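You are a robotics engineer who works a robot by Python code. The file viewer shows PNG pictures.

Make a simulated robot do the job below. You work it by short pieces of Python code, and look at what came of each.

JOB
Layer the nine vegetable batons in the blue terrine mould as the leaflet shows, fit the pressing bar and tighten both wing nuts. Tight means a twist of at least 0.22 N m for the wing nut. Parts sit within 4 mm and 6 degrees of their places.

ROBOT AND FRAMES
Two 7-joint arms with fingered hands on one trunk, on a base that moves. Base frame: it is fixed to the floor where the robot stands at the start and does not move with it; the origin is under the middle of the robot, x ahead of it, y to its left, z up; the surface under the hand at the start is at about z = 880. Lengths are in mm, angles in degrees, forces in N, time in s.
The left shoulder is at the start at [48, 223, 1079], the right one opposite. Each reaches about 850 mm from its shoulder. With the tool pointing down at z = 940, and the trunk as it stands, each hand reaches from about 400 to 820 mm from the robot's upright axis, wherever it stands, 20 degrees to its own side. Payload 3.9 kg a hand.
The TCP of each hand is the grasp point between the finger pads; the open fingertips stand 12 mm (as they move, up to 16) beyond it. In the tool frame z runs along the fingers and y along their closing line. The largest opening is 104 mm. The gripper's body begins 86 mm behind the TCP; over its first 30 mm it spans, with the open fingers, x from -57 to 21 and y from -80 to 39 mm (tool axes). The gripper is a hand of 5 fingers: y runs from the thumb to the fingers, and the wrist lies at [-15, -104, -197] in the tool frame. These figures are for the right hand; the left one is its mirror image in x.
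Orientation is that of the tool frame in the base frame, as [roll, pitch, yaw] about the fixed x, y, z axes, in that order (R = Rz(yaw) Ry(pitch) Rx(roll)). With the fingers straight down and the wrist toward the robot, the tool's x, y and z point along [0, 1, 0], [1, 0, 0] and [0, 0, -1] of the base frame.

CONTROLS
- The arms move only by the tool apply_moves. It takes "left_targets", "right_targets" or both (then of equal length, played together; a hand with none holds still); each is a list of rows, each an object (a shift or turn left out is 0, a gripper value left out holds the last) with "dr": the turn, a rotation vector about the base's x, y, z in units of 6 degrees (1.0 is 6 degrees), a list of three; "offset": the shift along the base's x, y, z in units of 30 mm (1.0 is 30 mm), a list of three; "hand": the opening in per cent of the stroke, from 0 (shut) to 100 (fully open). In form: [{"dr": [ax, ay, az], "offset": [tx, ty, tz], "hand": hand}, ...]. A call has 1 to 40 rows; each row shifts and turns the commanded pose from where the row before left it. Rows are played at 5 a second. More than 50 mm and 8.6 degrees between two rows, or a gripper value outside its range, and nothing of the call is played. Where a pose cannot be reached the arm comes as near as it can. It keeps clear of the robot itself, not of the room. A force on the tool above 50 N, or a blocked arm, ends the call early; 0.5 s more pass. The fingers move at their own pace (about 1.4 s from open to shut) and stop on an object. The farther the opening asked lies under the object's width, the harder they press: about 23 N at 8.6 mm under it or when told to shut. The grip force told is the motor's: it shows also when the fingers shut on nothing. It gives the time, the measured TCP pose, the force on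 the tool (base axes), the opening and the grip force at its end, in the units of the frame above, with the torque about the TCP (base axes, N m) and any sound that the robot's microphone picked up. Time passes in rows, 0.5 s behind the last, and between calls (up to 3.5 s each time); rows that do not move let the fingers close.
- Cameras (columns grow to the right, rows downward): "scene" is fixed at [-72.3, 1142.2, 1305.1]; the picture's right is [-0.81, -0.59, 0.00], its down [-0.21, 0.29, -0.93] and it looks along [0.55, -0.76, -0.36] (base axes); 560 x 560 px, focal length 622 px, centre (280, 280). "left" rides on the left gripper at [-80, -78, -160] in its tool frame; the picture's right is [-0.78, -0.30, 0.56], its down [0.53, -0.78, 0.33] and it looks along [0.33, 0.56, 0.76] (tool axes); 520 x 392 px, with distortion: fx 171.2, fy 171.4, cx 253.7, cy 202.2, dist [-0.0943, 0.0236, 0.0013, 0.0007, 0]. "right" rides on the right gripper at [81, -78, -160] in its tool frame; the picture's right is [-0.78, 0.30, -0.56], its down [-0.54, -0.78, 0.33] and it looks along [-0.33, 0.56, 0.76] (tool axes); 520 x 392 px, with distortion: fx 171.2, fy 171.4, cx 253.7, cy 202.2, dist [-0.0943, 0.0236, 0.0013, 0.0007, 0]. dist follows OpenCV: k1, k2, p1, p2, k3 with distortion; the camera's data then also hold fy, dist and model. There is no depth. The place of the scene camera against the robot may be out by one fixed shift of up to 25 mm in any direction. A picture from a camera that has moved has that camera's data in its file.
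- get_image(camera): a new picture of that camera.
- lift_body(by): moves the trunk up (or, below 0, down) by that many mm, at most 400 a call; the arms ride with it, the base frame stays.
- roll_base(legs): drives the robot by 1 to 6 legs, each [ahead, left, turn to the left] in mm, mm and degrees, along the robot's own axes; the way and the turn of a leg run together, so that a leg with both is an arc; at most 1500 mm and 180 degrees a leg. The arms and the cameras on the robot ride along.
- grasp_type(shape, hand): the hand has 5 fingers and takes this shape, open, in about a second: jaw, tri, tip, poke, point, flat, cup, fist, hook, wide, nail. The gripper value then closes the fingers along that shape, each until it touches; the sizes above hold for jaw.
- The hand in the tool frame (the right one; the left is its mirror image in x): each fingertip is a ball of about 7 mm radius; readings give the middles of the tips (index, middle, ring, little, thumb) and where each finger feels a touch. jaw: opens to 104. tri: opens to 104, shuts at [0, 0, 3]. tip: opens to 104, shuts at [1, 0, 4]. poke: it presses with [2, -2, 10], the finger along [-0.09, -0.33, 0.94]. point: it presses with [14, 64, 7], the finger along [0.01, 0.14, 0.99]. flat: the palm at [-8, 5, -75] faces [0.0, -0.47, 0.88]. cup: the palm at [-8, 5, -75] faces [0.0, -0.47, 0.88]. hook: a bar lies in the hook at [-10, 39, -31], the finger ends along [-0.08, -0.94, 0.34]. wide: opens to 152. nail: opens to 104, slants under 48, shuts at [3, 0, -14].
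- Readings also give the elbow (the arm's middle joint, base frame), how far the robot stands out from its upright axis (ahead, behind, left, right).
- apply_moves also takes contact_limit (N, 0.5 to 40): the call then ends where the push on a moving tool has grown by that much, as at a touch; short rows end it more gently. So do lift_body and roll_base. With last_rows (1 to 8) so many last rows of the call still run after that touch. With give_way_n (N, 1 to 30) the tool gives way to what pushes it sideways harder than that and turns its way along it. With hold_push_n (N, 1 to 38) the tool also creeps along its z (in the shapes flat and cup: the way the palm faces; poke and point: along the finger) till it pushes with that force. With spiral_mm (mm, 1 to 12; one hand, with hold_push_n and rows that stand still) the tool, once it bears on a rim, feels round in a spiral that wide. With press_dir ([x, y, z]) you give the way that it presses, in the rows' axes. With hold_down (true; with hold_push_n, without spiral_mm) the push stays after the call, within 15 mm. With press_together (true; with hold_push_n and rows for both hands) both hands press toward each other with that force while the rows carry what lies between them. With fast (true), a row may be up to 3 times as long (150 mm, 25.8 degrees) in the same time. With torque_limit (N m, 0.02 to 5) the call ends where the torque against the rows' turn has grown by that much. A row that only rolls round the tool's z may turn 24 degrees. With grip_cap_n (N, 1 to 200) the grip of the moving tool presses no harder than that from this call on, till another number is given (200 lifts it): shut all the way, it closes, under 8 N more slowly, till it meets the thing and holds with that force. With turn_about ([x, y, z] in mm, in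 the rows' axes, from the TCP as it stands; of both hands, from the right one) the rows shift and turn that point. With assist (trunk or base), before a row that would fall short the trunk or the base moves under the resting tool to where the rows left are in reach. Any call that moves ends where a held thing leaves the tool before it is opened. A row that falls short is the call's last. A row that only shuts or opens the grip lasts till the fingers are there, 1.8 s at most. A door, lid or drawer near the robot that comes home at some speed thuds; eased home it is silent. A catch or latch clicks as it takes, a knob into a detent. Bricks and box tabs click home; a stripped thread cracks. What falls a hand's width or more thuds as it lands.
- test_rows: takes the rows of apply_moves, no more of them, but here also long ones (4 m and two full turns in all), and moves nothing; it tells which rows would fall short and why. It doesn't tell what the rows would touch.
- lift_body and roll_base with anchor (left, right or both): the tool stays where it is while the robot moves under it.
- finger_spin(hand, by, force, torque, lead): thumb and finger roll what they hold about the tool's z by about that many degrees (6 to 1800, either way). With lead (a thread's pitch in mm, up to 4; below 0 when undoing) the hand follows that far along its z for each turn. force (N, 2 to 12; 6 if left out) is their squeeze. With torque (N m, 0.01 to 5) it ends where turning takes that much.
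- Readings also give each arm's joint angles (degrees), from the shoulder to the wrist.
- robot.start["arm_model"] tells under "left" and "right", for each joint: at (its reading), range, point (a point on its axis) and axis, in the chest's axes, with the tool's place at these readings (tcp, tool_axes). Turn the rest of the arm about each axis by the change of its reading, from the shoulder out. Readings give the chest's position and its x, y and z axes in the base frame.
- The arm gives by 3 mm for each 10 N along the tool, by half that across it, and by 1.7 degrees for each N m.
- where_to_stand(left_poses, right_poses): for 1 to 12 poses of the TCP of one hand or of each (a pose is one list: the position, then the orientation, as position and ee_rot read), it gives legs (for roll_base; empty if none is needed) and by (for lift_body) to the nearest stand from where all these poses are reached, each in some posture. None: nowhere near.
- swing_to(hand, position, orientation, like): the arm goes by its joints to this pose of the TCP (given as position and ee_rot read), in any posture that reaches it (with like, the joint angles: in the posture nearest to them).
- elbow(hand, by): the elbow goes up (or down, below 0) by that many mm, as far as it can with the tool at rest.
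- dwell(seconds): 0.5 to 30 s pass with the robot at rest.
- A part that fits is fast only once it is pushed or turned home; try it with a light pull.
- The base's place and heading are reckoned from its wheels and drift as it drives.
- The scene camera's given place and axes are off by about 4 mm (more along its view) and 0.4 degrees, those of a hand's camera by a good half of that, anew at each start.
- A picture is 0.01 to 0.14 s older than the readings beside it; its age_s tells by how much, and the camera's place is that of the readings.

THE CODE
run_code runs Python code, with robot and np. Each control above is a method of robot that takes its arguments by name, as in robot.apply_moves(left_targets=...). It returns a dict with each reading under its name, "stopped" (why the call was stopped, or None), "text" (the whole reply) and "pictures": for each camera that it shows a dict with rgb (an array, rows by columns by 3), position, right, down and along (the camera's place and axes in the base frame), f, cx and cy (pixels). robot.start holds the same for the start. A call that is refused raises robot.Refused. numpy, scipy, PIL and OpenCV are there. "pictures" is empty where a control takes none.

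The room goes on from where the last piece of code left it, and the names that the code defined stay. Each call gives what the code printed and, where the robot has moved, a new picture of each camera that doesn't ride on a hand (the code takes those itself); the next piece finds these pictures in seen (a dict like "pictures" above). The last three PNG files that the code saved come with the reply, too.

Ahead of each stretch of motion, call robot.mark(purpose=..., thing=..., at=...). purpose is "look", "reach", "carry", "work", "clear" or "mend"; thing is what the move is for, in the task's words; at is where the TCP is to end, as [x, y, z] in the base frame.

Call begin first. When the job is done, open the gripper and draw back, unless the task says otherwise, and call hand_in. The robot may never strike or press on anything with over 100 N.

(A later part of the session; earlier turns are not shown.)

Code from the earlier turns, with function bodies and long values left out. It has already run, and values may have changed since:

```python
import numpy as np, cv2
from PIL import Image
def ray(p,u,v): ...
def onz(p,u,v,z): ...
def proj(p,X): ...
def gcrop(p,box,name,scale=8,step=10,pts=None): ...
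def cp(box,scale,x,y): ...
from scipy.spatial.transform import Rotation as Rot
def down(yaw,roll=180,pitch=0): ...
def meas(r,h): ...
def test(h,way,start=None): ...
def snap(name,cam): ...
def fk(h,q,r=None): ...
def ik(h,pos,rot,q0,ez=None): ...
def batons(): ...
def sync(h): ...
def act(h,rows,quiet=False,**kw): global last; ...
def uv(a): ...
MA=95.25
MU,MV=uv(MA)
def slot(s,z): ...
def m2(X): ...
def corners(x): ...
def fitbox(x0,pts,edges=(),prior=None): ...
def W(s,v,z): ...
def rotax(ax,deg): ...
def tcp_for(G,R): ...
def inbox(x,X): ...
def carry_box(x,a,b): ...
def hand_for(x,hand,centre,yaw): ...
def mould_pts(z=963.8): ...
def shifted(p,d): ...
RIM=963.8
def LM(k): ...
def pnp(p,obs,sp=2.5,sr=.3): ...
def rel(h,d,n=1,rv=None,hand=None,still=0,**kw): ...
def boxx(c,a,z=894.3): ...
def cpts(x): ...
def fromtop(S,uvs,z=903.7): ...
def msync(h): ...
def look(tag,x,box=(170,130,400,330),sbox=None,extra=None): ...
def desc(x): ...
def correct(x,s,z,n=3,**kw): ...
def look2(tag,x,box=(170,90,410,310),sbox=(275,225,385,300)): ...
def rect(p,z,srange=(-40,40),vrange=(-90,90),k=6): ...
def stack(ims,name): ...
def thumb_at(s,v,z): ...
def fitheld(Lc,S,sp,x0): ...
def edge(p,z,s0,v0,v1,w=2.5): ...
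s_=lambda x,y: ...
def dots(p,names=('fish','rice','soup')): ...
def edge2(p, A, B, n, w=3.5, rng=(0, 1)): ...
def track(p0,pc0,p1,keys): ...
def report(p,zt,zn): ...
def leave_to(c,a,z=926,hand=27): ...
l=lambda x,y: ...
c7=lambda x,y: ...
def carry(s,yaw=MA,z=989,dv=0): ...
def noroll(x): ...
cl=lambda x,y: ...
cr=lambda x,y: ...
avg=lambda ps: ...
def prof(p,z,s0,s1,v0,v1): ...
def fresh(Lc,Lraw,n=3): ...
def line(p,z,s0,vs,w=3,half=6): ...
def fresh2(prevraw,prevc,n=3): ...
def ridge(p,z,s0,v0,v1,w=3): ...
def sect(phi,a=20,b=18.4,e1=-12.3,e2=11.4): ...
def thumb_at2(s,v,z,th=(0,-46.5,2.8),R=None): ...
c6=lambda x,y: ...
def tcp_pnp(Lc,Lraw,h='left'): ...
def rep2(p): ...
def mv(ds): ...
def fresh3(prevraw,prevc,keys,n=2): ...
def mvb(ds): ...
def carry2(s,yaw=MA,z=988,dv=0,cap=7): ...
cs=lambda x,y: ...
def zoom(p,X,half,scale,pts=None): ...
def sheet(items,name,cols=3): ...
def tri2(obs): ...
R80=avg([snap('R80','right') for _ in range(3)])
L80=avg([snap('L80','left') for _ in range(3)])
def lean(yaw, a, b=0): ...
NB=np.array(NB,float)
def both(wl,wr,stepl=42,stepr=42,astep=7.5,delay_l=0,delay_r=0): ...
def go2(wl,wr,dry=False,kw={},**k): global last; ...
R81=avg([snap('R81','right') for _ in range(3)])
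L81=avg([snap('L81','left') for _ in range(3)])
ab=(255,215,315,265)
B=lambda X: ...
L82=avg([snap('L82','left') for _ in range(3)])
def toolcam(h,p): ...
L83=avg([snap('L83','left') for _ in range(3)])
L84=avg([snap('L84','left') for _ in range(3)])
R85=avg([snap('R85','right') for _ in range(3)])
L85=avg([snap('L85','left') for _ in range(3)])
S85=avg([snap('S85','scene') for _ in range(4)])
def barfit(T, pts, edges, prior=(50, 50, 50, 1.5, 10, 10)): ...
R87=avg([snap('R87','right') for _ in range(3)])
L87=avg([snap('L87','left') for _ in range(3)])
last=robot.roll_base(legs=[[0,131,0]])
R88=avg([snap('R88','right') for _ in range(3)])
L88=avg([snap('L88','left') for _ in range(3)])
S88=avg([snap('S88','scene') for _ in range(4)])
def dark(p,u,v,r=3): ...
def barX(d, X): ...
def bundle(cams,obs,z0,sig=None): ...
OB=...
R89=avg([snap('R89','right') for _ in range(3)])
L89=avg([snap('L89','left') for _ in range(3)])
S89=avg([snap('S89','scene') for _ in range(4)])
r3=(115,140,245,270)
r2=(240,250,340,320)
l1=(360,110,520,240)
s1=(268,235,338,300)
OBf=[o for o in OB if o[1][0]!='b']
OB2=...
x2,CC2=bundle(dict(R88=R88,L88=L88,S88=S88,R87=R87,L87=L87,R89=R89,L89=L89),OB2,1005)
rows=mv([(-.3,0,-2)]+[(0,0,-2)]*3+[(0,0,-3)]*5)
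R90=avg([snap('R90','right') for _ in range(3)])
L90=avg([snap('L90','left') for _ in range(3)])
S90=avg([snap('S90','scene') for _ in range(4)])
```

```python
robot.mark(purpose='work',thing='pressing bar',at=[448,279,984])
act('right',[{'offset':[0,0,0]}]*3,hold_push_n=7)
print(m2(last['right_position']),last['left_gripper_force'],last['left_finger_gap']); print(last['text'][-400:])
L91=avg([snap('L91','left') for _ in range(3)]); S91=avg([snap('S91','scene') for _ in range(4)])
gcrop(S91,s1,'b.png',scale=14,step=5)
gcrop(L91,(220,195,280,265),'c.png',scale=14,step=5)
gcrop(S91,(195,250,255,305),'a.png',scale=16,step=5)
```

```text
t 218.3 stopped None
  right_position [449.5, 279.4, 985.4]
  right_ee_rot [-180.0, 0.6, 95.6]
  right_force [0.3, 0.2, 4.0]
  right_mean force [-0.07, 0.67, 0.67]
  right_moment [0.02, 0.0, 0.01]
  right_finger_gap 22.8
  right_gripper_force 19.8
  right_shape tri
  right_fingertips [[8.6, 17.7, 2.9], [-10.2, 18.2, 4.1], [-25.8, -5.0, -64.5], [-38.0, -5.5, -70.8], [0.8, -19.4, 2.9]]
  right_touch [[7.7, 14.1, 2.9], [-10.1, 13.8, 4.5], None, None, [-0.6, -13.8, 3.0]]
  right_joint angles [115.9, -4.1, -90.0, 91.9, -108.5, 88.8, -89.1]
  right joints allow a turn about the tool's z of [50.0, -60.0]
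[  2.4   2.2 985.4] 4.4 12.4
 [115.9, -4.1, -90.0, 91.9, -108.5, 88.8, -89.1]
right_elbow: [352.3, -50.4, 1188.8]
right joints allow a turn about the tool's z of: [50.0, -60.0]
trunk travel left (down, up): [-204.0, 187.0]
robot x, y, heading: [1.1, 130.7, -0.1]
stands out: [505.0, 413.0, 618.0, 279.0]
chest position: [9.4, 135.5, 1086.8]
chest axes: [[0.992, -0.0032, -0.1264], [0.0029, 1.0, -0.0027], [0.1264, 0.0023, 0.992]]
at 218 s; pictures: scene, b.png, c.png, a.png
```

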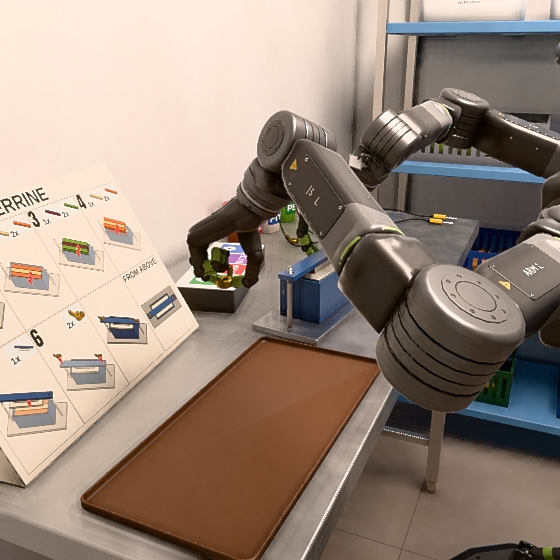

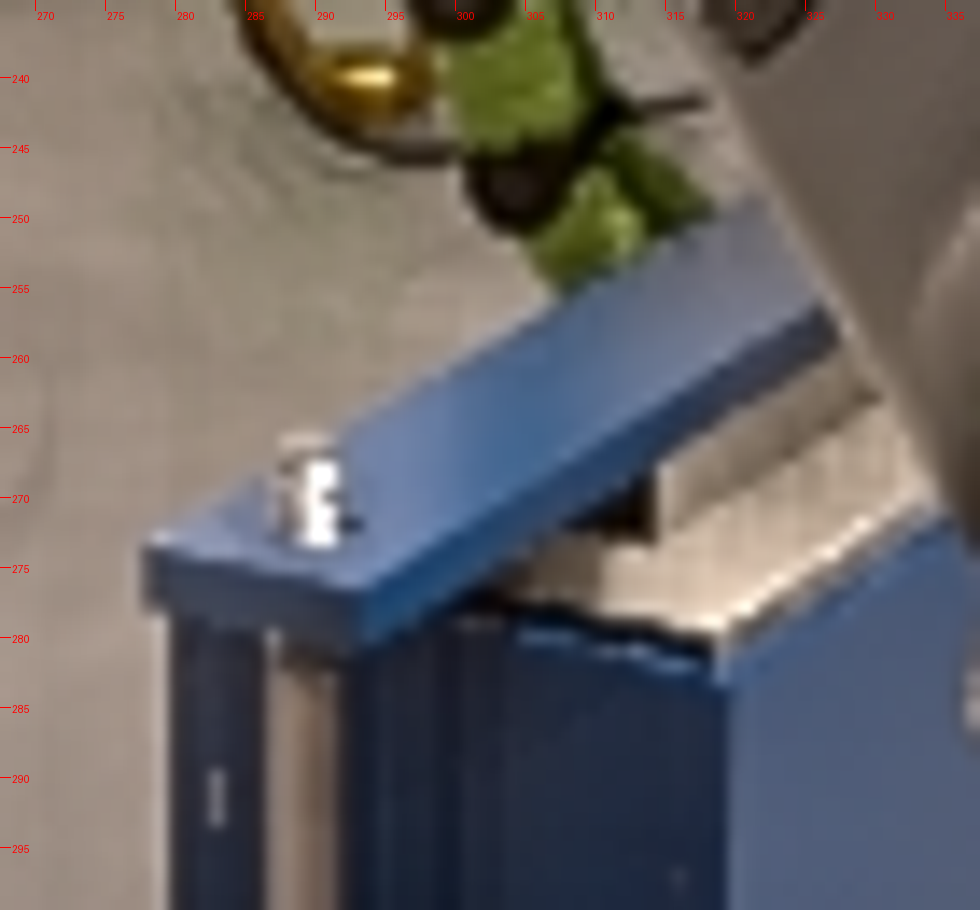

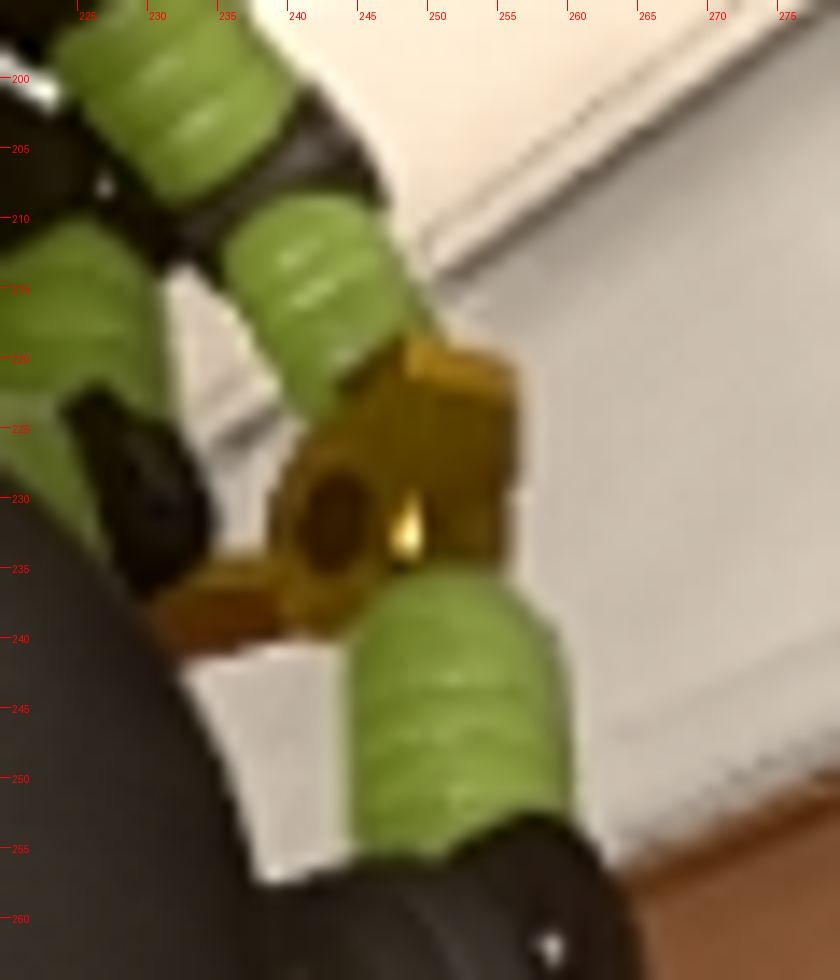

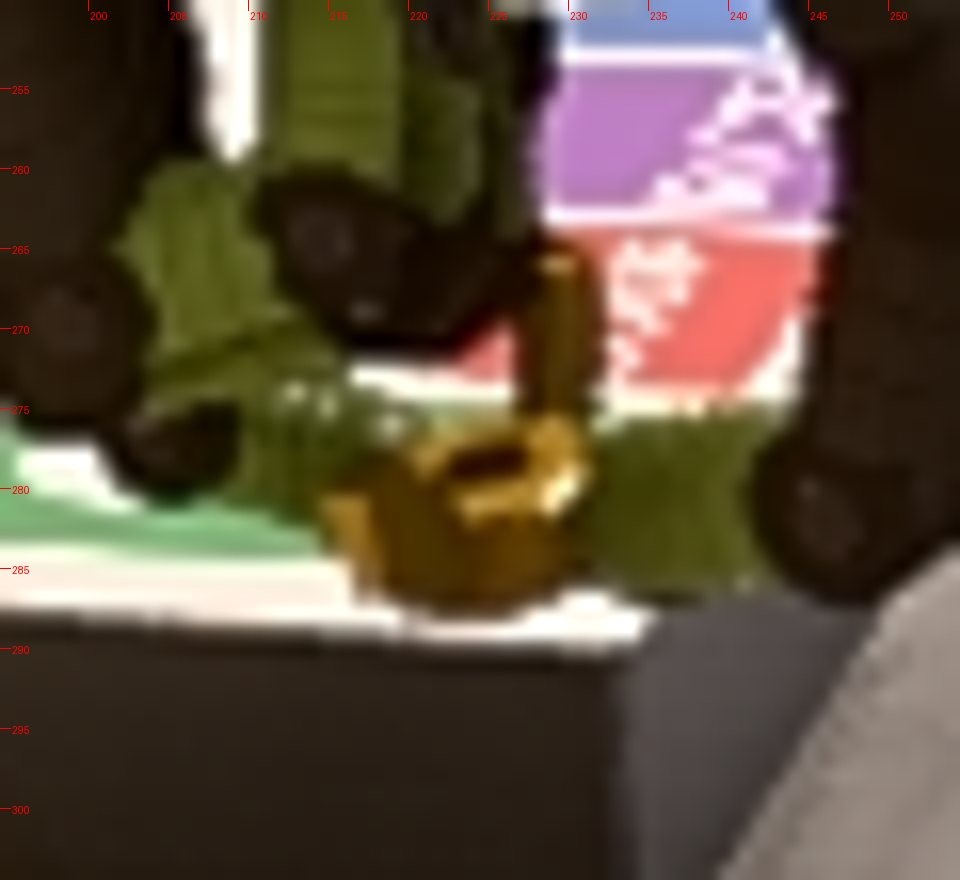

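```python
def rays(p,box,ss=3):
    u=(np.arange((box[2]-box[0])*ss)+.5)/ss-.5+box[0]; v=(np.arange((box[3]-box[1])*ss)+.5)/ss-.5+box[1]; U,V=np.meshgrid(u,v); P=np.c_[U.ravel(),V.ravel()]
    if 'dist' in p:
        K=np.array([[p['f'],0,p['cx']],[0,p['fy'],p['cy']],[0,0,1]]); xy=cv2.undistortPointsIter(P[:,None,:],K,np.array(p['dist'],float),None,None,(3,30,1e-9))[:,0]
    else: xy=(P-[p['cx'],p['cy']])/p['f']
    D=np.array(p['along'])+xy[:,:1]*np.array(p['right'])+xy[:,1:]*np.array(p['down']); return np.array(p['position'],float),D/np.linalg.norm(D,axis=1)[:,None],U.shape
def cast(o,D,c,Q,sh):
    # nut frame: origin hub top centre, z up, x along wings. returns label 0 none, 1 brass, 2 hole
    R,H,rh,wr,wz,wl,wh,wa,wt=sh; o=Q.inv().apply(o-c); D=Q.inv().apply(D)
    a=D[:,0]**2+D[:,1]**2; b=o[0]*D[:,0]+o[1]*D[:,1]; dd=b*b-a*(o[0]**2+o[1]**2-R*R); ok=dd>0; sq=np.sqrt(np.maximum(dd,0))
    tz0=-o[2]/D[:,2]; tz1=(-H-o[2])/D[:,2]; t0=np.maximum((-b-sq)/a,np.minimum(tz0,tz1)); t1=np.minimum((-b+sq)/a,np.maximum(tz0,tz1))
    T=np.where(ok&(t0<t1),t0,np.inf); P=o+D*tz0[:,None]; lab=np.where(np.isfinite(T),np.where(np.hypot(P[:,0],P[:,1])<rh,2,1),0)
    for sg in(1,-1):
        ca,sa=np.cos(np.radians(wa)),np.sin(np.radians(wa)); M=np.array([[sg*ca,0,sa],[0,1,0],[-sg*sa,0,ca]]); oo=M@(o-[sg*wr,0,wz]); d=D@M.T; hs=np.array([wl,wt,wh])
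        ta=(-hs-oo)/d; tb=(hs-oo)/d; n=np.minimum(ta,tb).max(1); x=np.maximum(ta,tb).min(1); hit=(n<x)&(n<T); T=np.where(hit,n,T); lab=np.where(hit,1,lab)
    return lab
def brass(p,box):
    a=p['rgb'][box[1]:box[3],box[0]:box[2]].astype(float); r,g,b=a[...,0],a[...,1],a[...,2]
    sat=(r-b)/(r+8); m=np.clip((sat-.35)/.35,0,1); green=(g>r*.93)&(sat>.15); return m,green,a
views=[(L80,(385,142,428,186),W(0,0,0)),(L81,(264,229,300,254),0),(L82,(243,220,282,248),0),(L83,(232,211,261,243),0)]
ims=[]
for p,box,_ in views:
    m,g,a=brass(p,box); ims.append(Image.fromarray(np.hstack([a,np.dstack([m*255,g*255,m*255])]).astype(np.uint8)).resize((a.shape[1]*16,a.shape[0]*8),Image.NEAREST))
sheet(ims,'a.png',2)
```

```text
at 218 s; pictures: a.png
```

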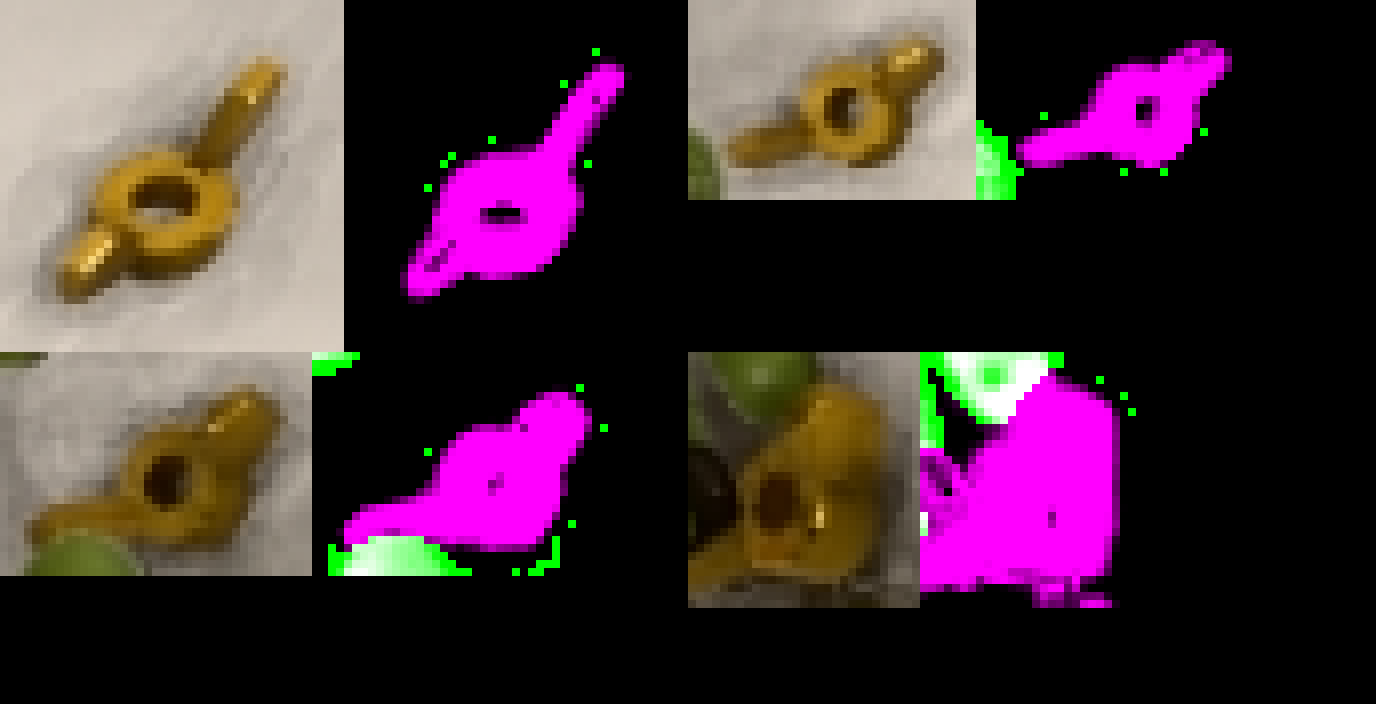

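```python
from scipy.optimize import minimize
from scipy.ndimage import gaussian_filter, binary_dilation
def prep(p,box,ss=3):
    m,g,a=brass(p,box); return dict(r=rays(p,box,ss),m=m,w=1.0-binary_dilation(g&(m>.0)&(a[...,1]>40),iterations=1),a=a,ss=ss,box=box,p=p)
def rend(V,c,Q,sh):
    o,D,shp=V['r']; lab=cast(o,D,c,Q,sh).reshape(shp); ss=V['ss']; dn=lambda A:gaussian_filter(A.astype(float).reshape(shp[0]//ss,ss,shp[1]//ss,ss).mean((1,3)),.45)
    return dn(lab>0),dn(lab==2),lab
def overlay(V,c,Q,sh,k=14):
    o,D,shp=rays(V['p'],V['box'],k); lab=cast(o,D,c,Q,sh).reshape(shp); im=np.array(Image.fromarray(V['a'].astype(np.uint8)).resize((shp[1],shp[0]),Image.BICUBIC))
    e=(lab!=np.roll(lab,1,0))|(lab!=np.roll(lab,1,1)); im[e]=(0,255,255); return Image.fromarray(im)
VS=[prep(p,box) for p,box,_ in views[:3]]
c0=[onz(L80,405.3,166.3,892),onz(L81,*cp(ab,16,462,444),892),onz(L82,263.5,235.6,892)]
sh0=np.array([8.75,11,4,14,1,9,5,40,2.2])
def f(x):
    r=[]
    for i,V in enumerate(VS):
        s,h,_=rend(V,c0[i]+[x[10+2*i],x[11+2*i],0],Rot.from_euler('z',x[9],degrees=True),x[:9]); r.append(((s-V['m'])*V['w']*(1-np.clip(h*2,0,1))).ravel())
    return np.r_[np.concatenate(r),(x[:9]-sh0)*[.1,.1,10,.03,.03,.03,.03,.005,.1],x[10:]*1.0]
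def lsq(f,x0,steps,it=25):
    x=np.array(x0,float); lam=1e-2; r=f(x)
    for _ in range(it):
        J=np.array([(f(x+np.eye(len(x))[i]*s)-f(x-np.eye(len(x))[i]*s))/2 for i,s in enumerate(steps)]).T
        for _ in range(6):
            A=J.T@J; d=-np.linalg.solve(A+lam*np.diag(np.diag(A))+1e-9*np.eye(len(x)),J.T@r)*steps; rn=f(x+d)
            if rn@rn<r@r: x=x+d; r=rn; lam/=3; break
            lam*=4
        else: break
    return x,r@r
x,cst=lsq(f,np.r_[sh0,109,np.zeros(6)],np.array([.2,.4,.2,.4,.4,.4,.3,3,.15,1]+[.2]*6)); SH=x[:9]; print(np.round(x,1),cst)
sheet([overlay(V,c0[i]+[x[10+2*i],x[11+2*i],0],Rot.from_euler('z',x[9],degrees=True),SH,12) for i,V in enumerate(VS)],'a.png',3)
```

```text
[  8.8   8.7   4.   13.1   2.2   8.8   4.8  53.5   1.6 111.1  -0.1   0.6
  -0.2   0.3  -0.5  -0.4] 18.696411624215937
at 218 s; pictures: a.png
```

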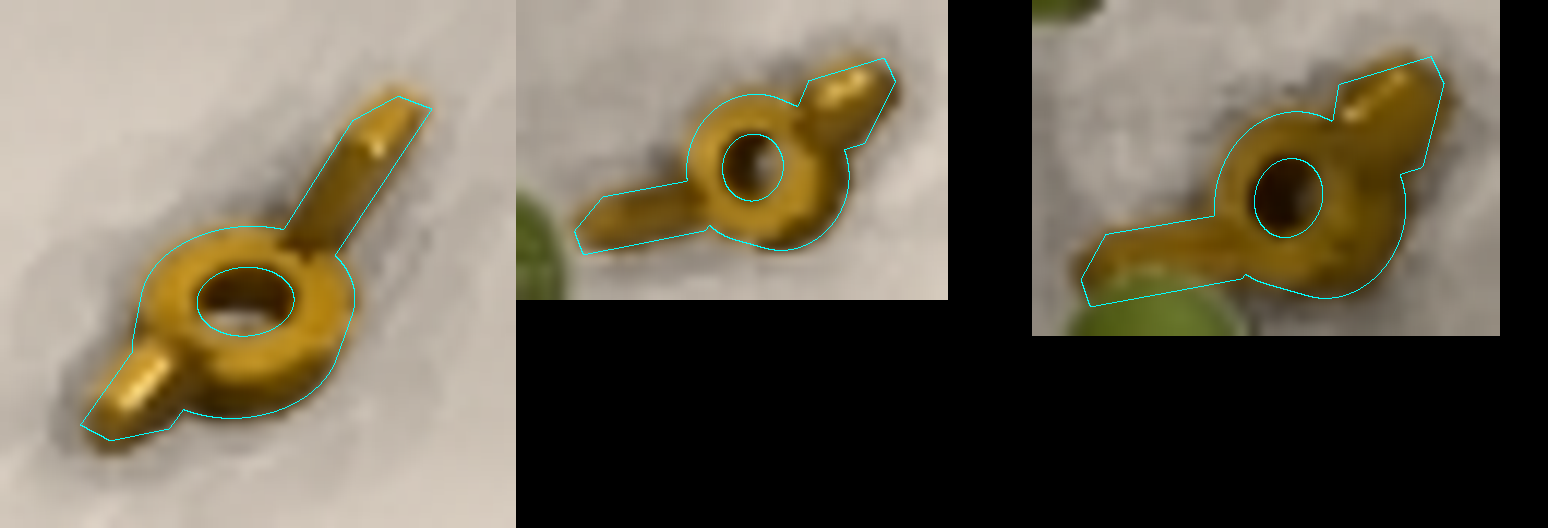

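```python
def cast(o,D,c,Q,sh):
    R,H,rh,wr,wz,wl,wh,wa,wt=sh; o=Q.inv().apply(o-c); D=Q.inv().apply(D)
    a=D[:,0]**2+D[:,1]**2; b=o[0]*D[:,0]+o[1]*D[:,1]; dd=b*b-a*(o[0]**2+o[1]**2-R*R); ok=dd>0; sq=np.sqrt(np.maximum(dd,0))
    tz0=-o[2]/D[:,2]; tz1=(-H-o[2])/D[:,2]; t0=np.maximum((-b-sq)/a,np.minimum(tz0,tz1)); t1=np.minimum((-b+sq)/a,np.maximum(tz0,tz1))
    T=np.where(ok&(t0<t1),t0,np.inf); P=o+D*tz0[:,None]; lab=np.where(np.isfinite(T),np.where(np.hypot(P[:,0],P[:,1])<rh,2,1),0)
    for sg in(1,-1):
        ca,sa=np.cos(np.radians(wa)),np.sin(np.radians(wa)); M=np.array([[sg*ca,0,sa],[0,1,0],[-sg*sa,0,ca]]); hs=np.array([wl,wt,wh]); oo=M@(o-[sg*wr,0,wz])/hs; d=D@M.T/hs
        A=(d*d).sum(1); Bq=d@oo; ds=Bq*Bq-A*(oo@oo-1); n=(-Bq-np.sqrt(np.maximum(ds,0)))/A; hit=(ds>0)&(n<T); T=np.where(hit,n,T); lab=np.where(hit,1,lab)
    return lab
sh0=np.array([8.75,9,4,13.5,2,11,6,50,2.4])
x,cst=lsq(f,np.r_[sh0,111,np.zeros(6)],np.array([.2,.4,.2,.4,.4,.4,.3,3,.15,1]+[.2]*6)); SH=x[:9]; print(np.round(x,1),cst)
ims=[overlay(V,c0[i]+[x[10+2*i],x[11+2*i],0],Rot.from_euler('z',x[9],degrees=True),SH,12) for i,V in enumerate(VS)]
V83=prep(L83,(225,208,265,246)); ims.append(overlay(V83,onz(L83,242.5,229.3,890),Rot.from_euler('z',111,degrees=True),SH,12))
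V84=prep(L84,(225,208,265,246)); ims.append(overlay(V84,onz(L84,243.7,231.3,890),Rot.from_euler('z',111,degrees=True),SH,12))
V91=prep(L91,(225,208,265,246)); ims.append(overlay(V91,onz(L91,243.3,231.6,last['left_position'][2]+16),Rot.from_euler('z',105,degrees=True),SH,12))
sheet(ims,'a.png',3)
```

```text
[  8.8   8.7   4.   13.1   2.2  11.7   7.   61.3   2.3 111.   -0.1   0.5
  -0.2   0.3  -0.5  -0.4] 15.299444325845213
at 218 s; pictures: a.png
```

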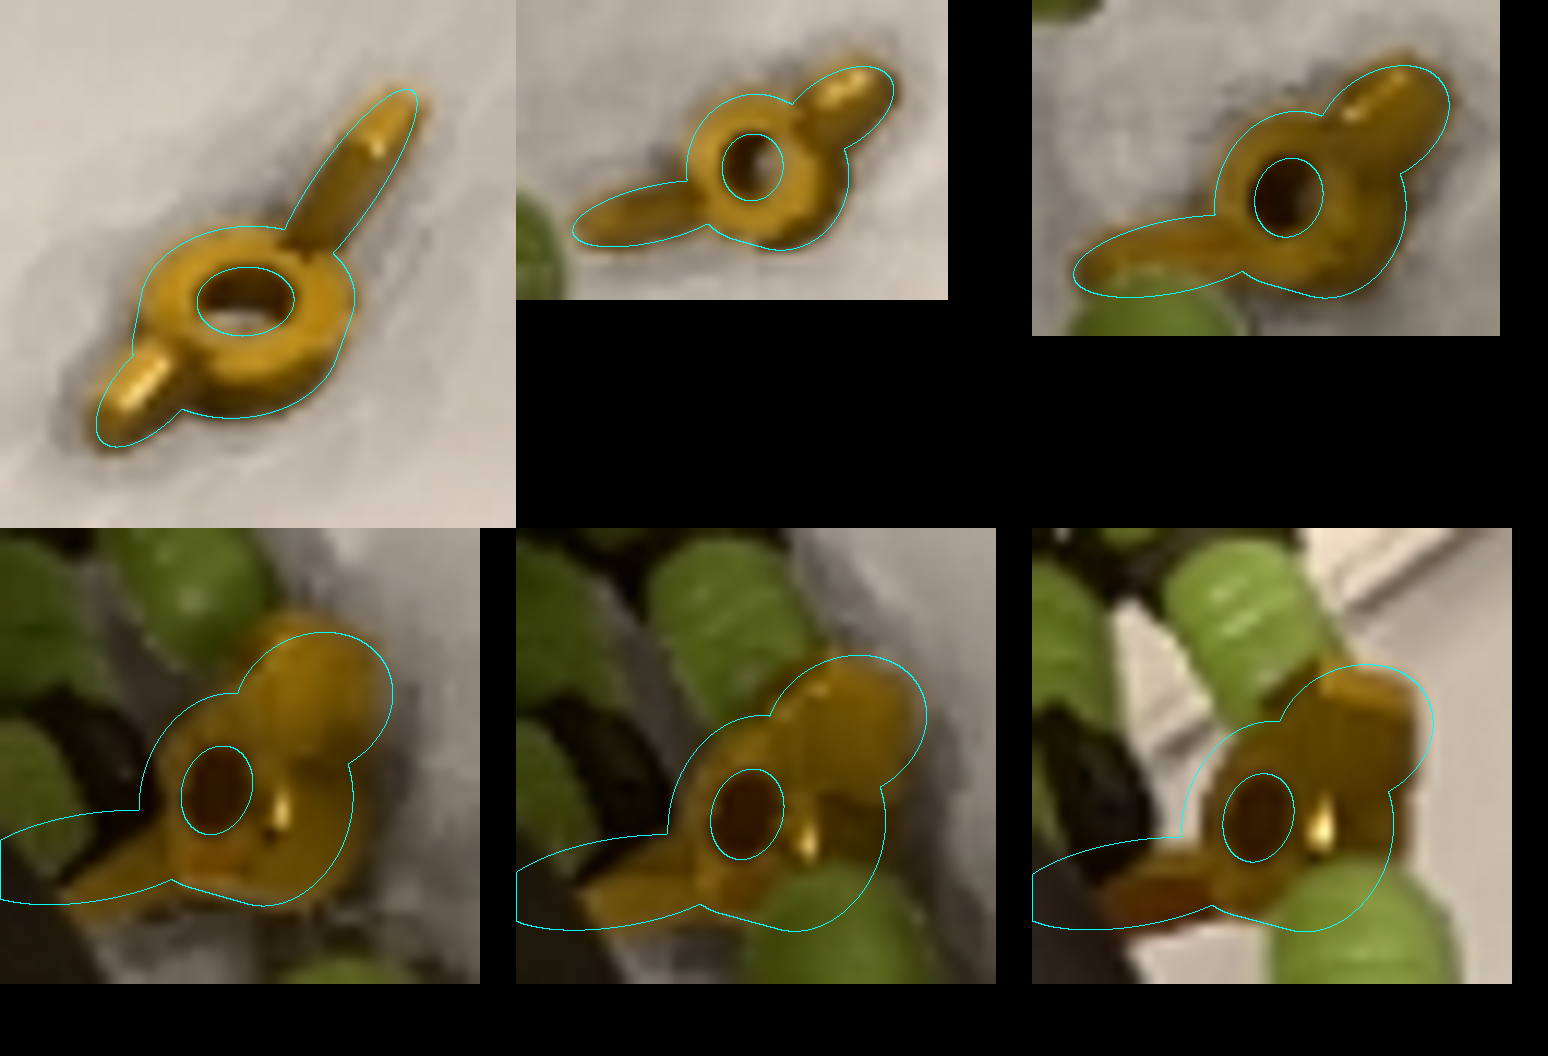

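```python
def ell(p,c,r=(4.5,5.5),k=8,chan=0,show=None):
    n=9; a=cv2.getRectSubPix(p['rgb'],(2*n+1,2*n+1),(float(round(c[0])),float(round(c[1])))).astype(np.float32)
    A=cv2.resize(a,None,fx=k,fy=k,interpolation=cv2.INTER_CUBIC); g=A[...,chan]+A[...,1]
    yy,xx=np.mgrid[:g.shape[0],:g.shape[1]]; X=(xx+.5)/k-.5-n+round(c[0]); Y=(yy+.5)/k-.5-n+round(c[1])
    q=((X-c[0])/r[0])**2+((Y-c[1])/r[1])**2; lo=np.percentile(g[q<.25],20); hi=np.median(g[(q>.65)&(q<1)]); m=(g<(lo+hi)/2)&(q<1)
    nn,lab=cv2.connectedComponents(m.astype(np.uint8)); m=lab==lab[np.unravel_index(np.argmin(q),q.shape)]
    mu=np.array([X[m].mean(),Y[m].mean()]); C=np.cov(X[m],Y[m]); w,v=np.linalg.eigh(C); ang=np.degrees(np.arctan2(v[1,1],v[0,1]))%180
    im=np.clip(A*1.6,0,255).astype(np.uint8); e=m^cv2.erode(m.astype(np.uint8),np.ones((3,3))).astype(bool); im[e]=(0,255,255)
    if show is not None: show.append(Image.fromarray(im).resize((304,304)))
    return np.round(mu,2),np.round(4*np.sqrt(w[::-1]),2),round(ang,1)
def ellpred(p,c,ax,r=4):
    ax=np.array(ax,float); ax/=np.linalg.norm(ax); e1=np.cross(ax,[1,0.3,0]); e1/=np.linalg.norm(e1); e2=np.cross(ax,e1); t=np.linspace(0,2*np.pi,60,endpoint=False)
    U=proj(p,c+r*(np.outer(np.cos(t),e1)+np.outer(np.sin(t),e2))); w,v=np.linalg.eigh(np.cov(U.T)); return np.round(2*np.sqrt(2*w[::-1]),2),round(np.degrees(np.arctan2(v[1,1],v[0,1]))%180,1)
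sh_=[]
for nm,p,c in [('L83',L83,(242.5,229.3)),('L84',L84,(243.7,231.3)),('L85',L85,(243.7,231.2)),('L88',L88,(243.3,231.6)),('L90',L90,(243.3,231.6)),('L91',L91,(243.3,231.6))]: print(nm,ell(p,c,(3.6,4.8),show=sh_))
print('S85',ell(S85,(282.2,253),(3.6,1.9),show=sh_)); print('S91',ell(S91,(225,278.3),(4,2.1),show=sh_)); print('S88',ell(S88,(225,278.3),(4,2.1),show=sh_))
sheet(sh_,'a.png',5)
pl,rl=meas(last,'left'); TL=toolcam('left',L91); cT=onz(TL,243.3,231.6,-16); cW=onz(S91,225,278.3,pl[2]+16); print(cT,cW,pl)
for tx,ty in [(0,0),(0,5),(0,10),(0,15),(5,0),(10,0),(5,10),(-5,10),(10,10)]:
    ax=np.array([np.tan(np.radians(tx)),np.tan(np.radians(ty)),-1]); print(tx,ty,ellpred(TL,cT,ax),ellpred(S91,cW,rl.apply(ax)))
```

```text
L83 (array([242.7, 229.4]), array([7.1, 5.5]), np.float64(101.9))
L84 (array([243.6, 231.6]), array([7.2, 5.2]), np.float64(108.4))
L85 (array([243.8, 231. ]), array([8. , 4.1]), np.float64(102.5))
L88 (array([243.5, 231.8]), array([7.4, 4.9]), np.float64(105.9))
L90 (array([243.5, 231.9]), array([7.3, 5. ]), np.float64(103.6))
L91 (array([243.5, 231.8]), array([7.2, 5. ]), np.float64(105.6))
S85 (array([281.8, 253.2]), array([5.5, 2.1]), np.float64(160.7))
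S91 (array([224.8, 278.6]), array([6.1, 2.5]), np.float64(164.4))
S88 (array([224.4, 278.9]), array([5.3, 2.6]), np.float64(168.9))
[  6.4   3.8 -16. ] [ 428.7  555.5 1026.8] [ 425.1  561.3 1010.8]
0 0 (array([7.6, 5.8]), np.float64(108.6)) (array([6. , 2.1]), np.float64(178.4))
0 5 (array([7.6, 5.5]), np.float64(113.8)) (array([6. , 1.9]), np.float64(173.8))
0 10 (array([7.6, 5.1]), np.float64(118.3)) (array([6. , 1.6]), np.float64(169.2))
0 15 (array([7.6, 4.7]), np.float64(122.4)) (array([6. , 1.4]), np.float64(164.8))
5 0 (array([7.6, 5.5]), np.float64(103.8)) (array([6. , 2.5]), np.float64(175.9))
10 0 (array([7.6, 5.1]), np.float64(99.6)) (array([6. , 2.9]), np.float64(173.2))
5 10 (array([7.6, 4.8]), np.float64(113.6)) (array([6., 2.]), np.float64(166.6))
-5 10 (array([7.5, 5.4]), np.float64(123.6)) (array([6. , 1.2]), np.float64(171.7))
10 10 (array([7.6, 4.5]), np.float64(109.2)) (array([6. , 2.5]), np.float64(163.8))
at 218 s; pictures: a.png
```

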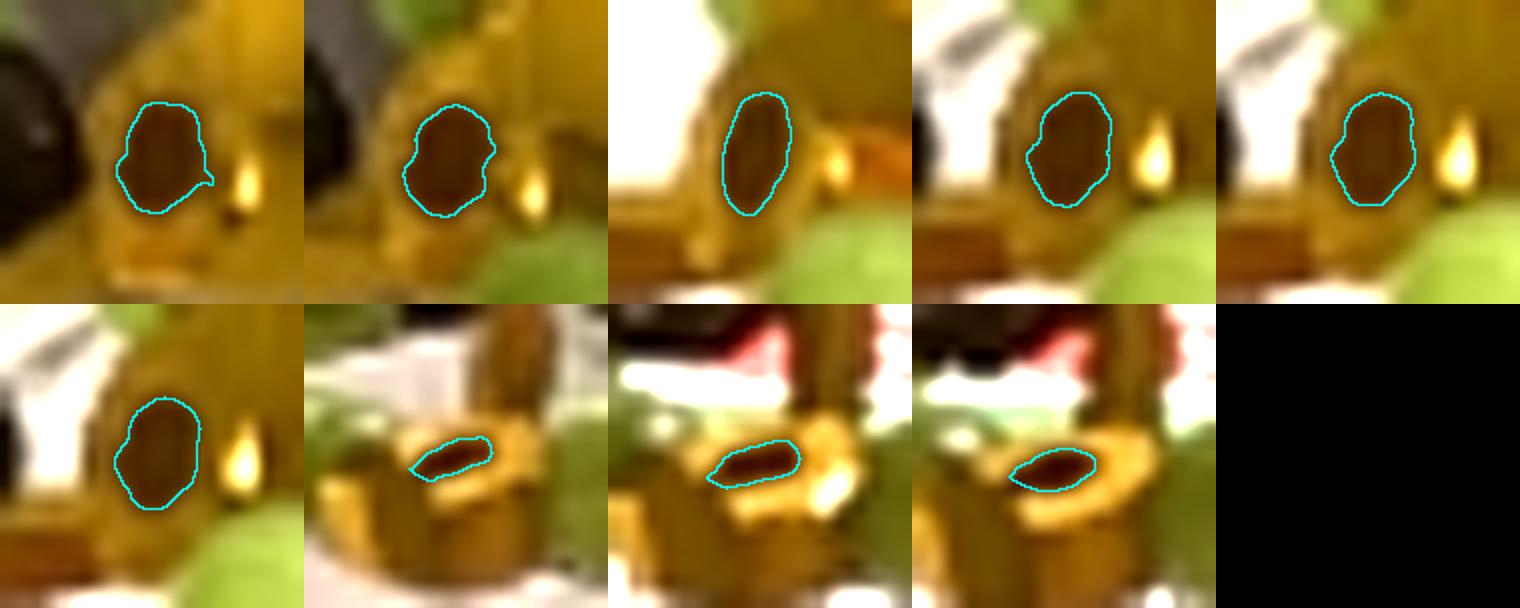

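```python
bx={'R81':(155,10,285,170),'L81':(250,10,400,130),'L80':(280,0,440,80),'R80':(220,125,300,230)}
gcrop(R81,bx['R81'],'a.png',scale=7,step=10,pts=[NB]); gcrop(L81,bx['L81'],'b.png',scale=8,step=10,pts=[NB])
im=[]
for p,h in((R81,12),(R85,12),(L81,14),(L80,14),(S85,12),(R80,10)):
    i,b=zoom(p,NB,h,400//(2*h),pts=[NB]); im.append(i); print(b,400//(2*h))
sheet(im,'c.png',3)
```

```text
(np.int64(173), np.int64(96), np.int64(197), np.int64(120)) 16
(np.int64(186), np.int64(66), np.int64(210), np.int64(90)) 16
(np.int64(318), np.int64(84), np.int64(346), np.int64(112)) 14
(np.int64(362), np.int64(29), np.int64(390), np.int64(57)) 14
(np.int64(281), np.int64(227), np.int64(305), np.int64(251)) 16
(np.int64(232), np.int64(179), np.int64(252), np.int64(199)) 20
at 218 s; pictures: b.png, tmp.png, c.png
```

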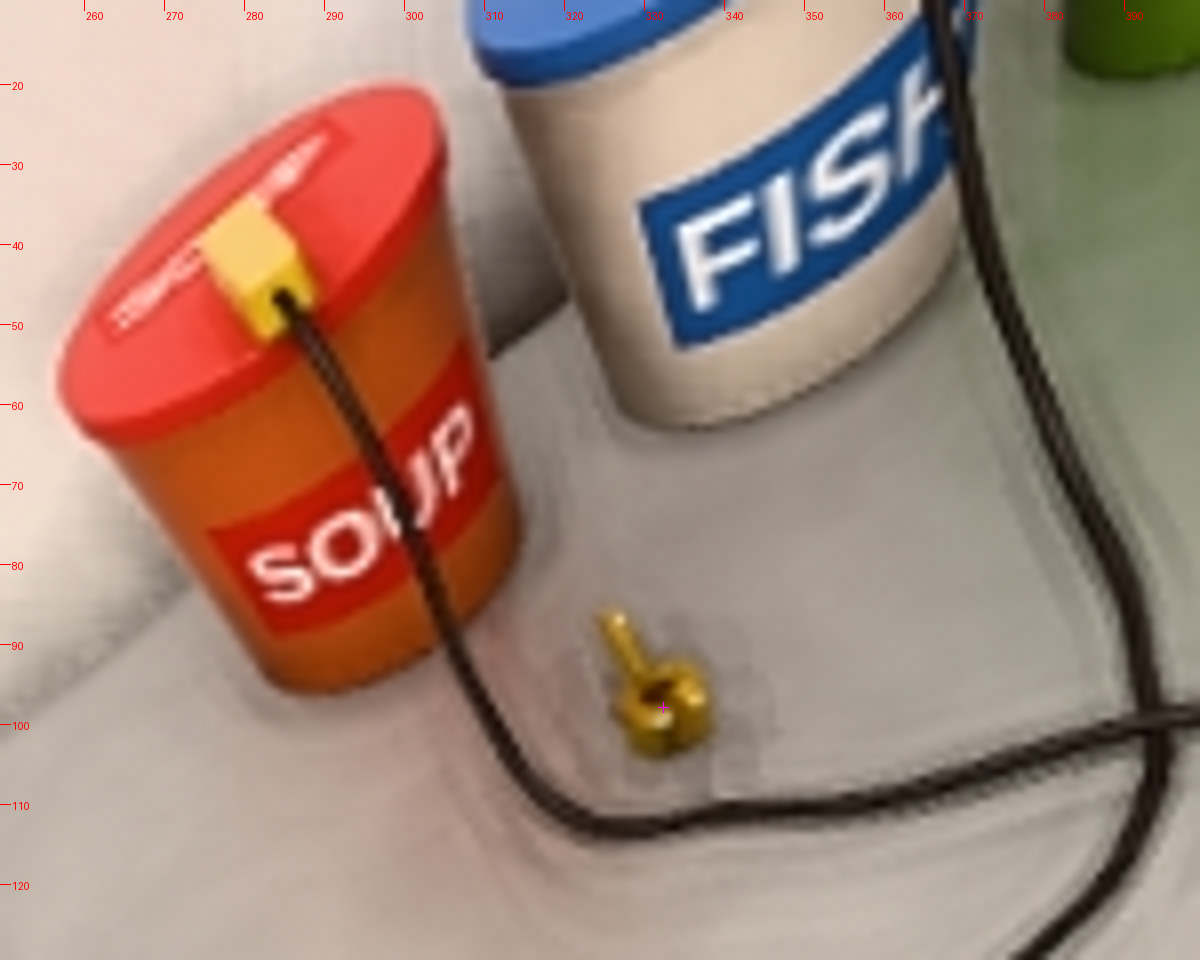

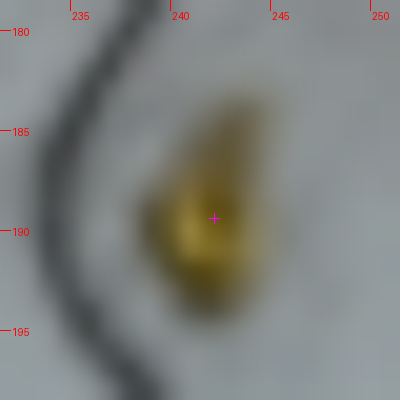

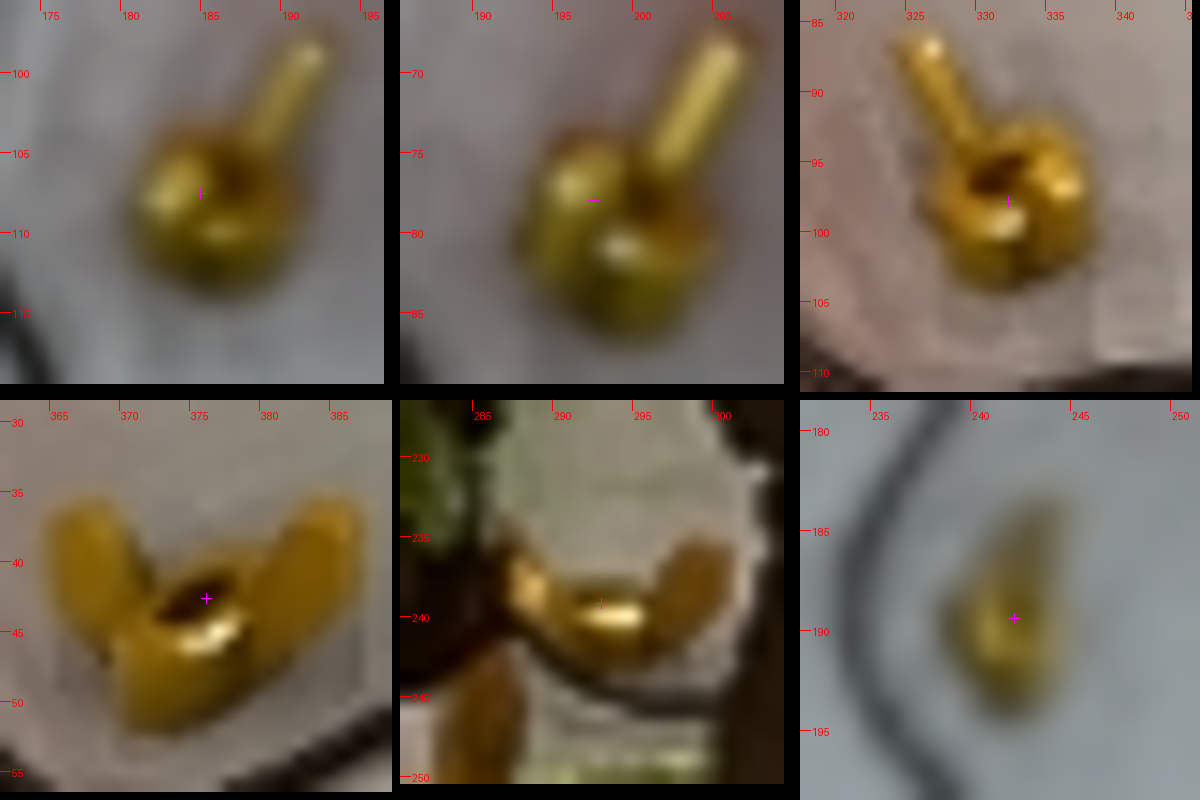

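```python
NB,res=tri2([(R81,(187,106.7)),(R85,(200.6,78)),(L81,(331.2,95.8)),(L80,(375.4,42.8))]); print('hole',NB,res)
WF,res=tri2([(R81,(192,98)),(R85,(206,68)),(L81,(326.3,86)),(L80,(367.3,36))]); print('far tip',WF,res)
WN,res=tri2([(L80,(385.5,36.3)),(S85,(300.3,235.3)),(R85,(199.3,81)),(L81,(332,99))]); print('near tip',WN,res, np.degrees(np.arctan2(*(WF-WN)[1::-1])))
from scipy.interpolate import splprep,splev
def curve(P):
    P=np.array(P,float); t,_=splprep(P.T,s=0,k=3); return np.array(splev(np.linspace(0,1,400),t)).T
cR=curve(np.array([(608,120),(580,160),(555,205),(530,250),(512,295),(510,325),(525,360),(540,400),(570,435),(600,480),(615,520),(655,570)])/3-.33)
cL0=curve(np.array([(960,-10),(990,2),(1025,35),(1050,85),(1070,140),(1095,172),(1120,178),(1200,155),(1300,95),(1400,25)])/3-.33)
CAB=[]
for q in [(285,298),(330,365),(370,440),(405,520),(440,610),(475,700),(515,770),(560,812),(620,828),(720,815),(860,800),(1000,757),(1150,718)]:
    o,d=ray(L81,*cp(bx['L81'],8,*q)); ts=np.arange(200,480,.5); X=o+np.outer(ts,d); X=X[X[:,2]>879]
    e=sum(np.linalg.norm(proj(p,X)[:,None]-c[None],axis=2).min(1)**2 for p,c in((R81,cR),(L80,cL0))); i=e.argmin(); CAB.append(X[i]); print(np.round(X[i]),np.round(X[i]-NB),round(e[i]**.5,1))
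print('soup plug',tri2([(L81,cp(bx['L81'],8,285,298)),(R81,(608/3,120/3))]))
for nm,obs in [('soup lid',[(L81,cp(bx['L81'],8,250,255)),(R81,(642/3,112/3)),(R80,(753/3,447/3))]),('fish lid',[(R81,(776/3,236/3)),(R80,(828/3,492/3)),(R85,(845/3,150/3))]),('fish plug',[(R81,(762/3,264/3)),(R85,(838/3,170/3)),(R80,(832/3,524/3))])]: print(nm,tri2(obs))
print([np.round(onz(L81,*cp(bx['L81'],8,*q),880)) for q in [(320,692),(440,650),(518,550),(690,430),(850,365),(950,270)]])
print([np.round(onz(R81,q[0]/3,q[1]/3,882)) for q in [(690,365),(650,425),(600,455),(540,460),(450,430)]])
```

```text
hole [717.4 -20.8 888.3] [ 0.2  0.4 -0.7 -0.1  0.8  0.3 -1.  -0.7]
far tip [731.9 -16.2 900. ] [ 0.3  0.4  0.1 -0.1 -0.2  1.  -0.4 -0.9]
near tip [699.8 -26.9 896.1] [-0.8  0.8 -1.5  1.3 -2.2 -2.2  4.9 -1.8] 18.43711944819452
[772.  24. 978.] [55. 45. 90.] 2.4
[756.  19. 969.] [39. 40. 81.] 1.7
[743.  17. 958.] [26. 38. 70.] 0.8
[733.  16. 945.] [15. 37. 56.] 0.5
[724.  15. 928.] [ 7. 36. 40.] 0.9
[715.  15. 910.] [-2. 36. 22.] 1.3
[707.  12. 894.] [-10.  33.   6.] 1.1
[700.   6. 884.] [-18.  27.  -4.] 0.5
[693.  -5. 879.] [-25.  16.  -9.] 1.5
[684. -25. 879.] [-33.  -4.  -9.] 5.0
[673. -50. 879.] [-45. -29.  -9.] 4.7
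[669. -74. 879.] [-48. -53.  -9.] 5.3
[664. -98. 879.] [-53. -77.  -9.] 4.0
soup plug (array([767.7,  23. , 978.9]), array([ 0.5,  0.6,  0.5, -0.6]))
soup lid (array([812.6,  32.2, 973.5]), array([-0.7,  0.3, -0.2,  0.4,  1.5,  0.2]))
fish lid (array([837.3, -73.5, 971.5]), array([-0.4,  0.4,  0.6, -0.4,  0. , -0.2]))
fish plug (array([788.3, -88.4, 975.6]), array([-0.1, -0.1,  0. ,  0.1,  0.1, -0. ]))
[array([789.,  57., 880.]), array([780.,  24., 880.]), array([804.,  -1., 880.]), array([814., -47., 880.]), array([806., -82., 880.]), array([ 820., -106.,  880.])]
[array([787., -87., 882.]), array([ 713., -105.,  882.]), array([ 666., -102.,  882.]), array([633., -84., 882.]), array([608., -45., 882.])]
at 218 s; pictures: none, as the robot has not moved
```

```python
NB=np.array([716.0,-20.8,889.5])
Lc=pnp(L91,[('soup',dark(L91,385,67,2)),('rice',dark(L91,419,34.3,2)),((-37,83,891),cp(l1,8,820,927)),((-37,82.4,RIM),cp(l1,8,1164,776)),((.4,115.6,995.4),cp(l1,8,555,493)),((.4,115.6,891),cp(l1,8,391,794))])
X,res=tri2([(Lc,(243.5,231.8)),(CC2['S88'],(224.8,278.6))]); pl,rl=meas(last,'left'); print(X,res,'in tool',rl.inv().apply(X-pl))
STP=W(.4,115.6,995.4); STM=W(-.2,-114.4,995.2)
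msync('left');msync('right')
wr=[(W(0,0,1030),down(MA)),([600,100,1040],down(70)),(np.r_[NB[:2],1000],down(48)),(np.r_[NB[:2],892],down(48))]
print(test('right',wr).split('\n')[0])
q=np.array(last['right_joint angles'])
for p,r in wr:
    q,e,pts=ik('right',np.array(p,float),r,q); print(np.round(q),round(e,1),np.round(pts[3]),np.round(pts[5]))
for y0 in(120,):
    q=np.array(last['left_joint angles'])
    for y in list(range(105,200,20)):
        q,e,pts=ik('left',STP+[0,0,-6],down(y),q); print(y,np.round(q),round(e,1),np.round(pts[3]),np.round(pts[5]))
    q=np.array(last['left_joint angles'])
    for y in list(range(105,-200,-30)):
        q,e,pts=ik('left',STP+[0,0,-6],down(y),q); print(y,np.round(q),round(e,1),np.round(pts[3]),np.round(pts[5]))
```

```text
pnp [-0.7 -3.7 -2. ] [ 0.1 -0.  -0.1] res [ 0.3  0.1 -0.1 -0.1 -1.3  0.2  0.2 -0.9  0.   0.5  0.4  0.1]
[ 425.   561.4 1029.7] [ 0.4  0.4 -0.6 -0.5] in tool [  0.1  -0.  -18.9]
every row is in reach
[ 120.   -4.  -86.   90. -105.   91.  -92.] 0.0 [ 349.  -50. 1207.] [ 345.  253. 1227.]
[ 118.   12.  -92.   77. -108.   92.  -98.] 0.0 [ 352. -141. 1195.] [ 497.  122. 1237.]
[ 111.    7.  -98.   41. -112.   87. -106.] 0.0 [ 367. -111. 1158.] [ 628.   38. 1197.]
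[ 102.   10. -101.   47. -117.   80.  -97.] 0.0 [ 374. -126. 1107.] [ 628.   38. 1089.]
105 [109.  65. -80. 130.  70. -95.  77.] 0.0 [ 203.  645. 1117.] [ 332.  380. 1187.]
125 [ 110.   58.  -82.  128.   70. -109.   98.] 0.0 [ 237.  622. 1128.] [ 343.  345. 1187.]
145 [ 118.   51.  -93.  123.   77. -115.  120.] 0.0 [ 258.  598. 1160.] [ 365.  315. 1187.]
165 [ 127.   44. -106.  116.   88. -115.  139.] 0.0 [ 268.  570. 1202.] [ 396.  295. 1187.]
185 [ 132.   38. -114.  108.  100. -115.  155.] 0.0 [ 277.  544. 1226.] [ 431.  287. 1187.]
105 [109.  65. -80. 130.  70. -95.  77.] 0.0 [ 203.  645. 1117.] [ 332.  380. 1187.]
75 [106.  73. -78. 127.  81. -77.  41.] 0.0 [ 162.  664. 1104.] [ 340.  434. 1187.]
45 [102.  74. -75. 118. 101. -70.   0.] 0.0 [ 156.  667. 1096.] [ 374.  477. 1187.]
15 [ 98.  69. -71. 105. 117. -78. -36.] 0.0 [ 185.  655. 1089.] [ 425.  497. 1187.]
-15 [ 96.  60. -70.  94. 126. -95. -64.] 0.0 [ 230.  631. 1086.] [ 479.  489. 1187.]
-45 [  97.   51.  -70.   85.  127. -112.  -87.] 0.0 [ 273.  597. 1086.] [ 522.  455. 1187.]
-75 [ 117.   44. -103.   81.  135. -115. -121.] 0.0 [ 287.  568. 1164.] [ 542.  405. 1187.]
-105 [ 130.   35. -123.   84.  134. -115. -153.] 0.0 [ 291.  529. 1222.] [ 534.  351. 1187.]
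-135 [ 132.   34. -121.   95.  121. -115. -172.] 9.4 [ 288.  524. 1233.] [ 492.  305. 1186.]
-165 [ 130.   36. -113.  114.  105. -115. -172.] 55.8 [ 287.  534. 1224.] [ 406.  261. 1168.]
-195 [ 157.   16. -147.  138.   86.  -78. -172.] 98.2 [ 227.  435. 1347.] [ 295.  263. 1106.]
at 218 s; pictures: scene
```

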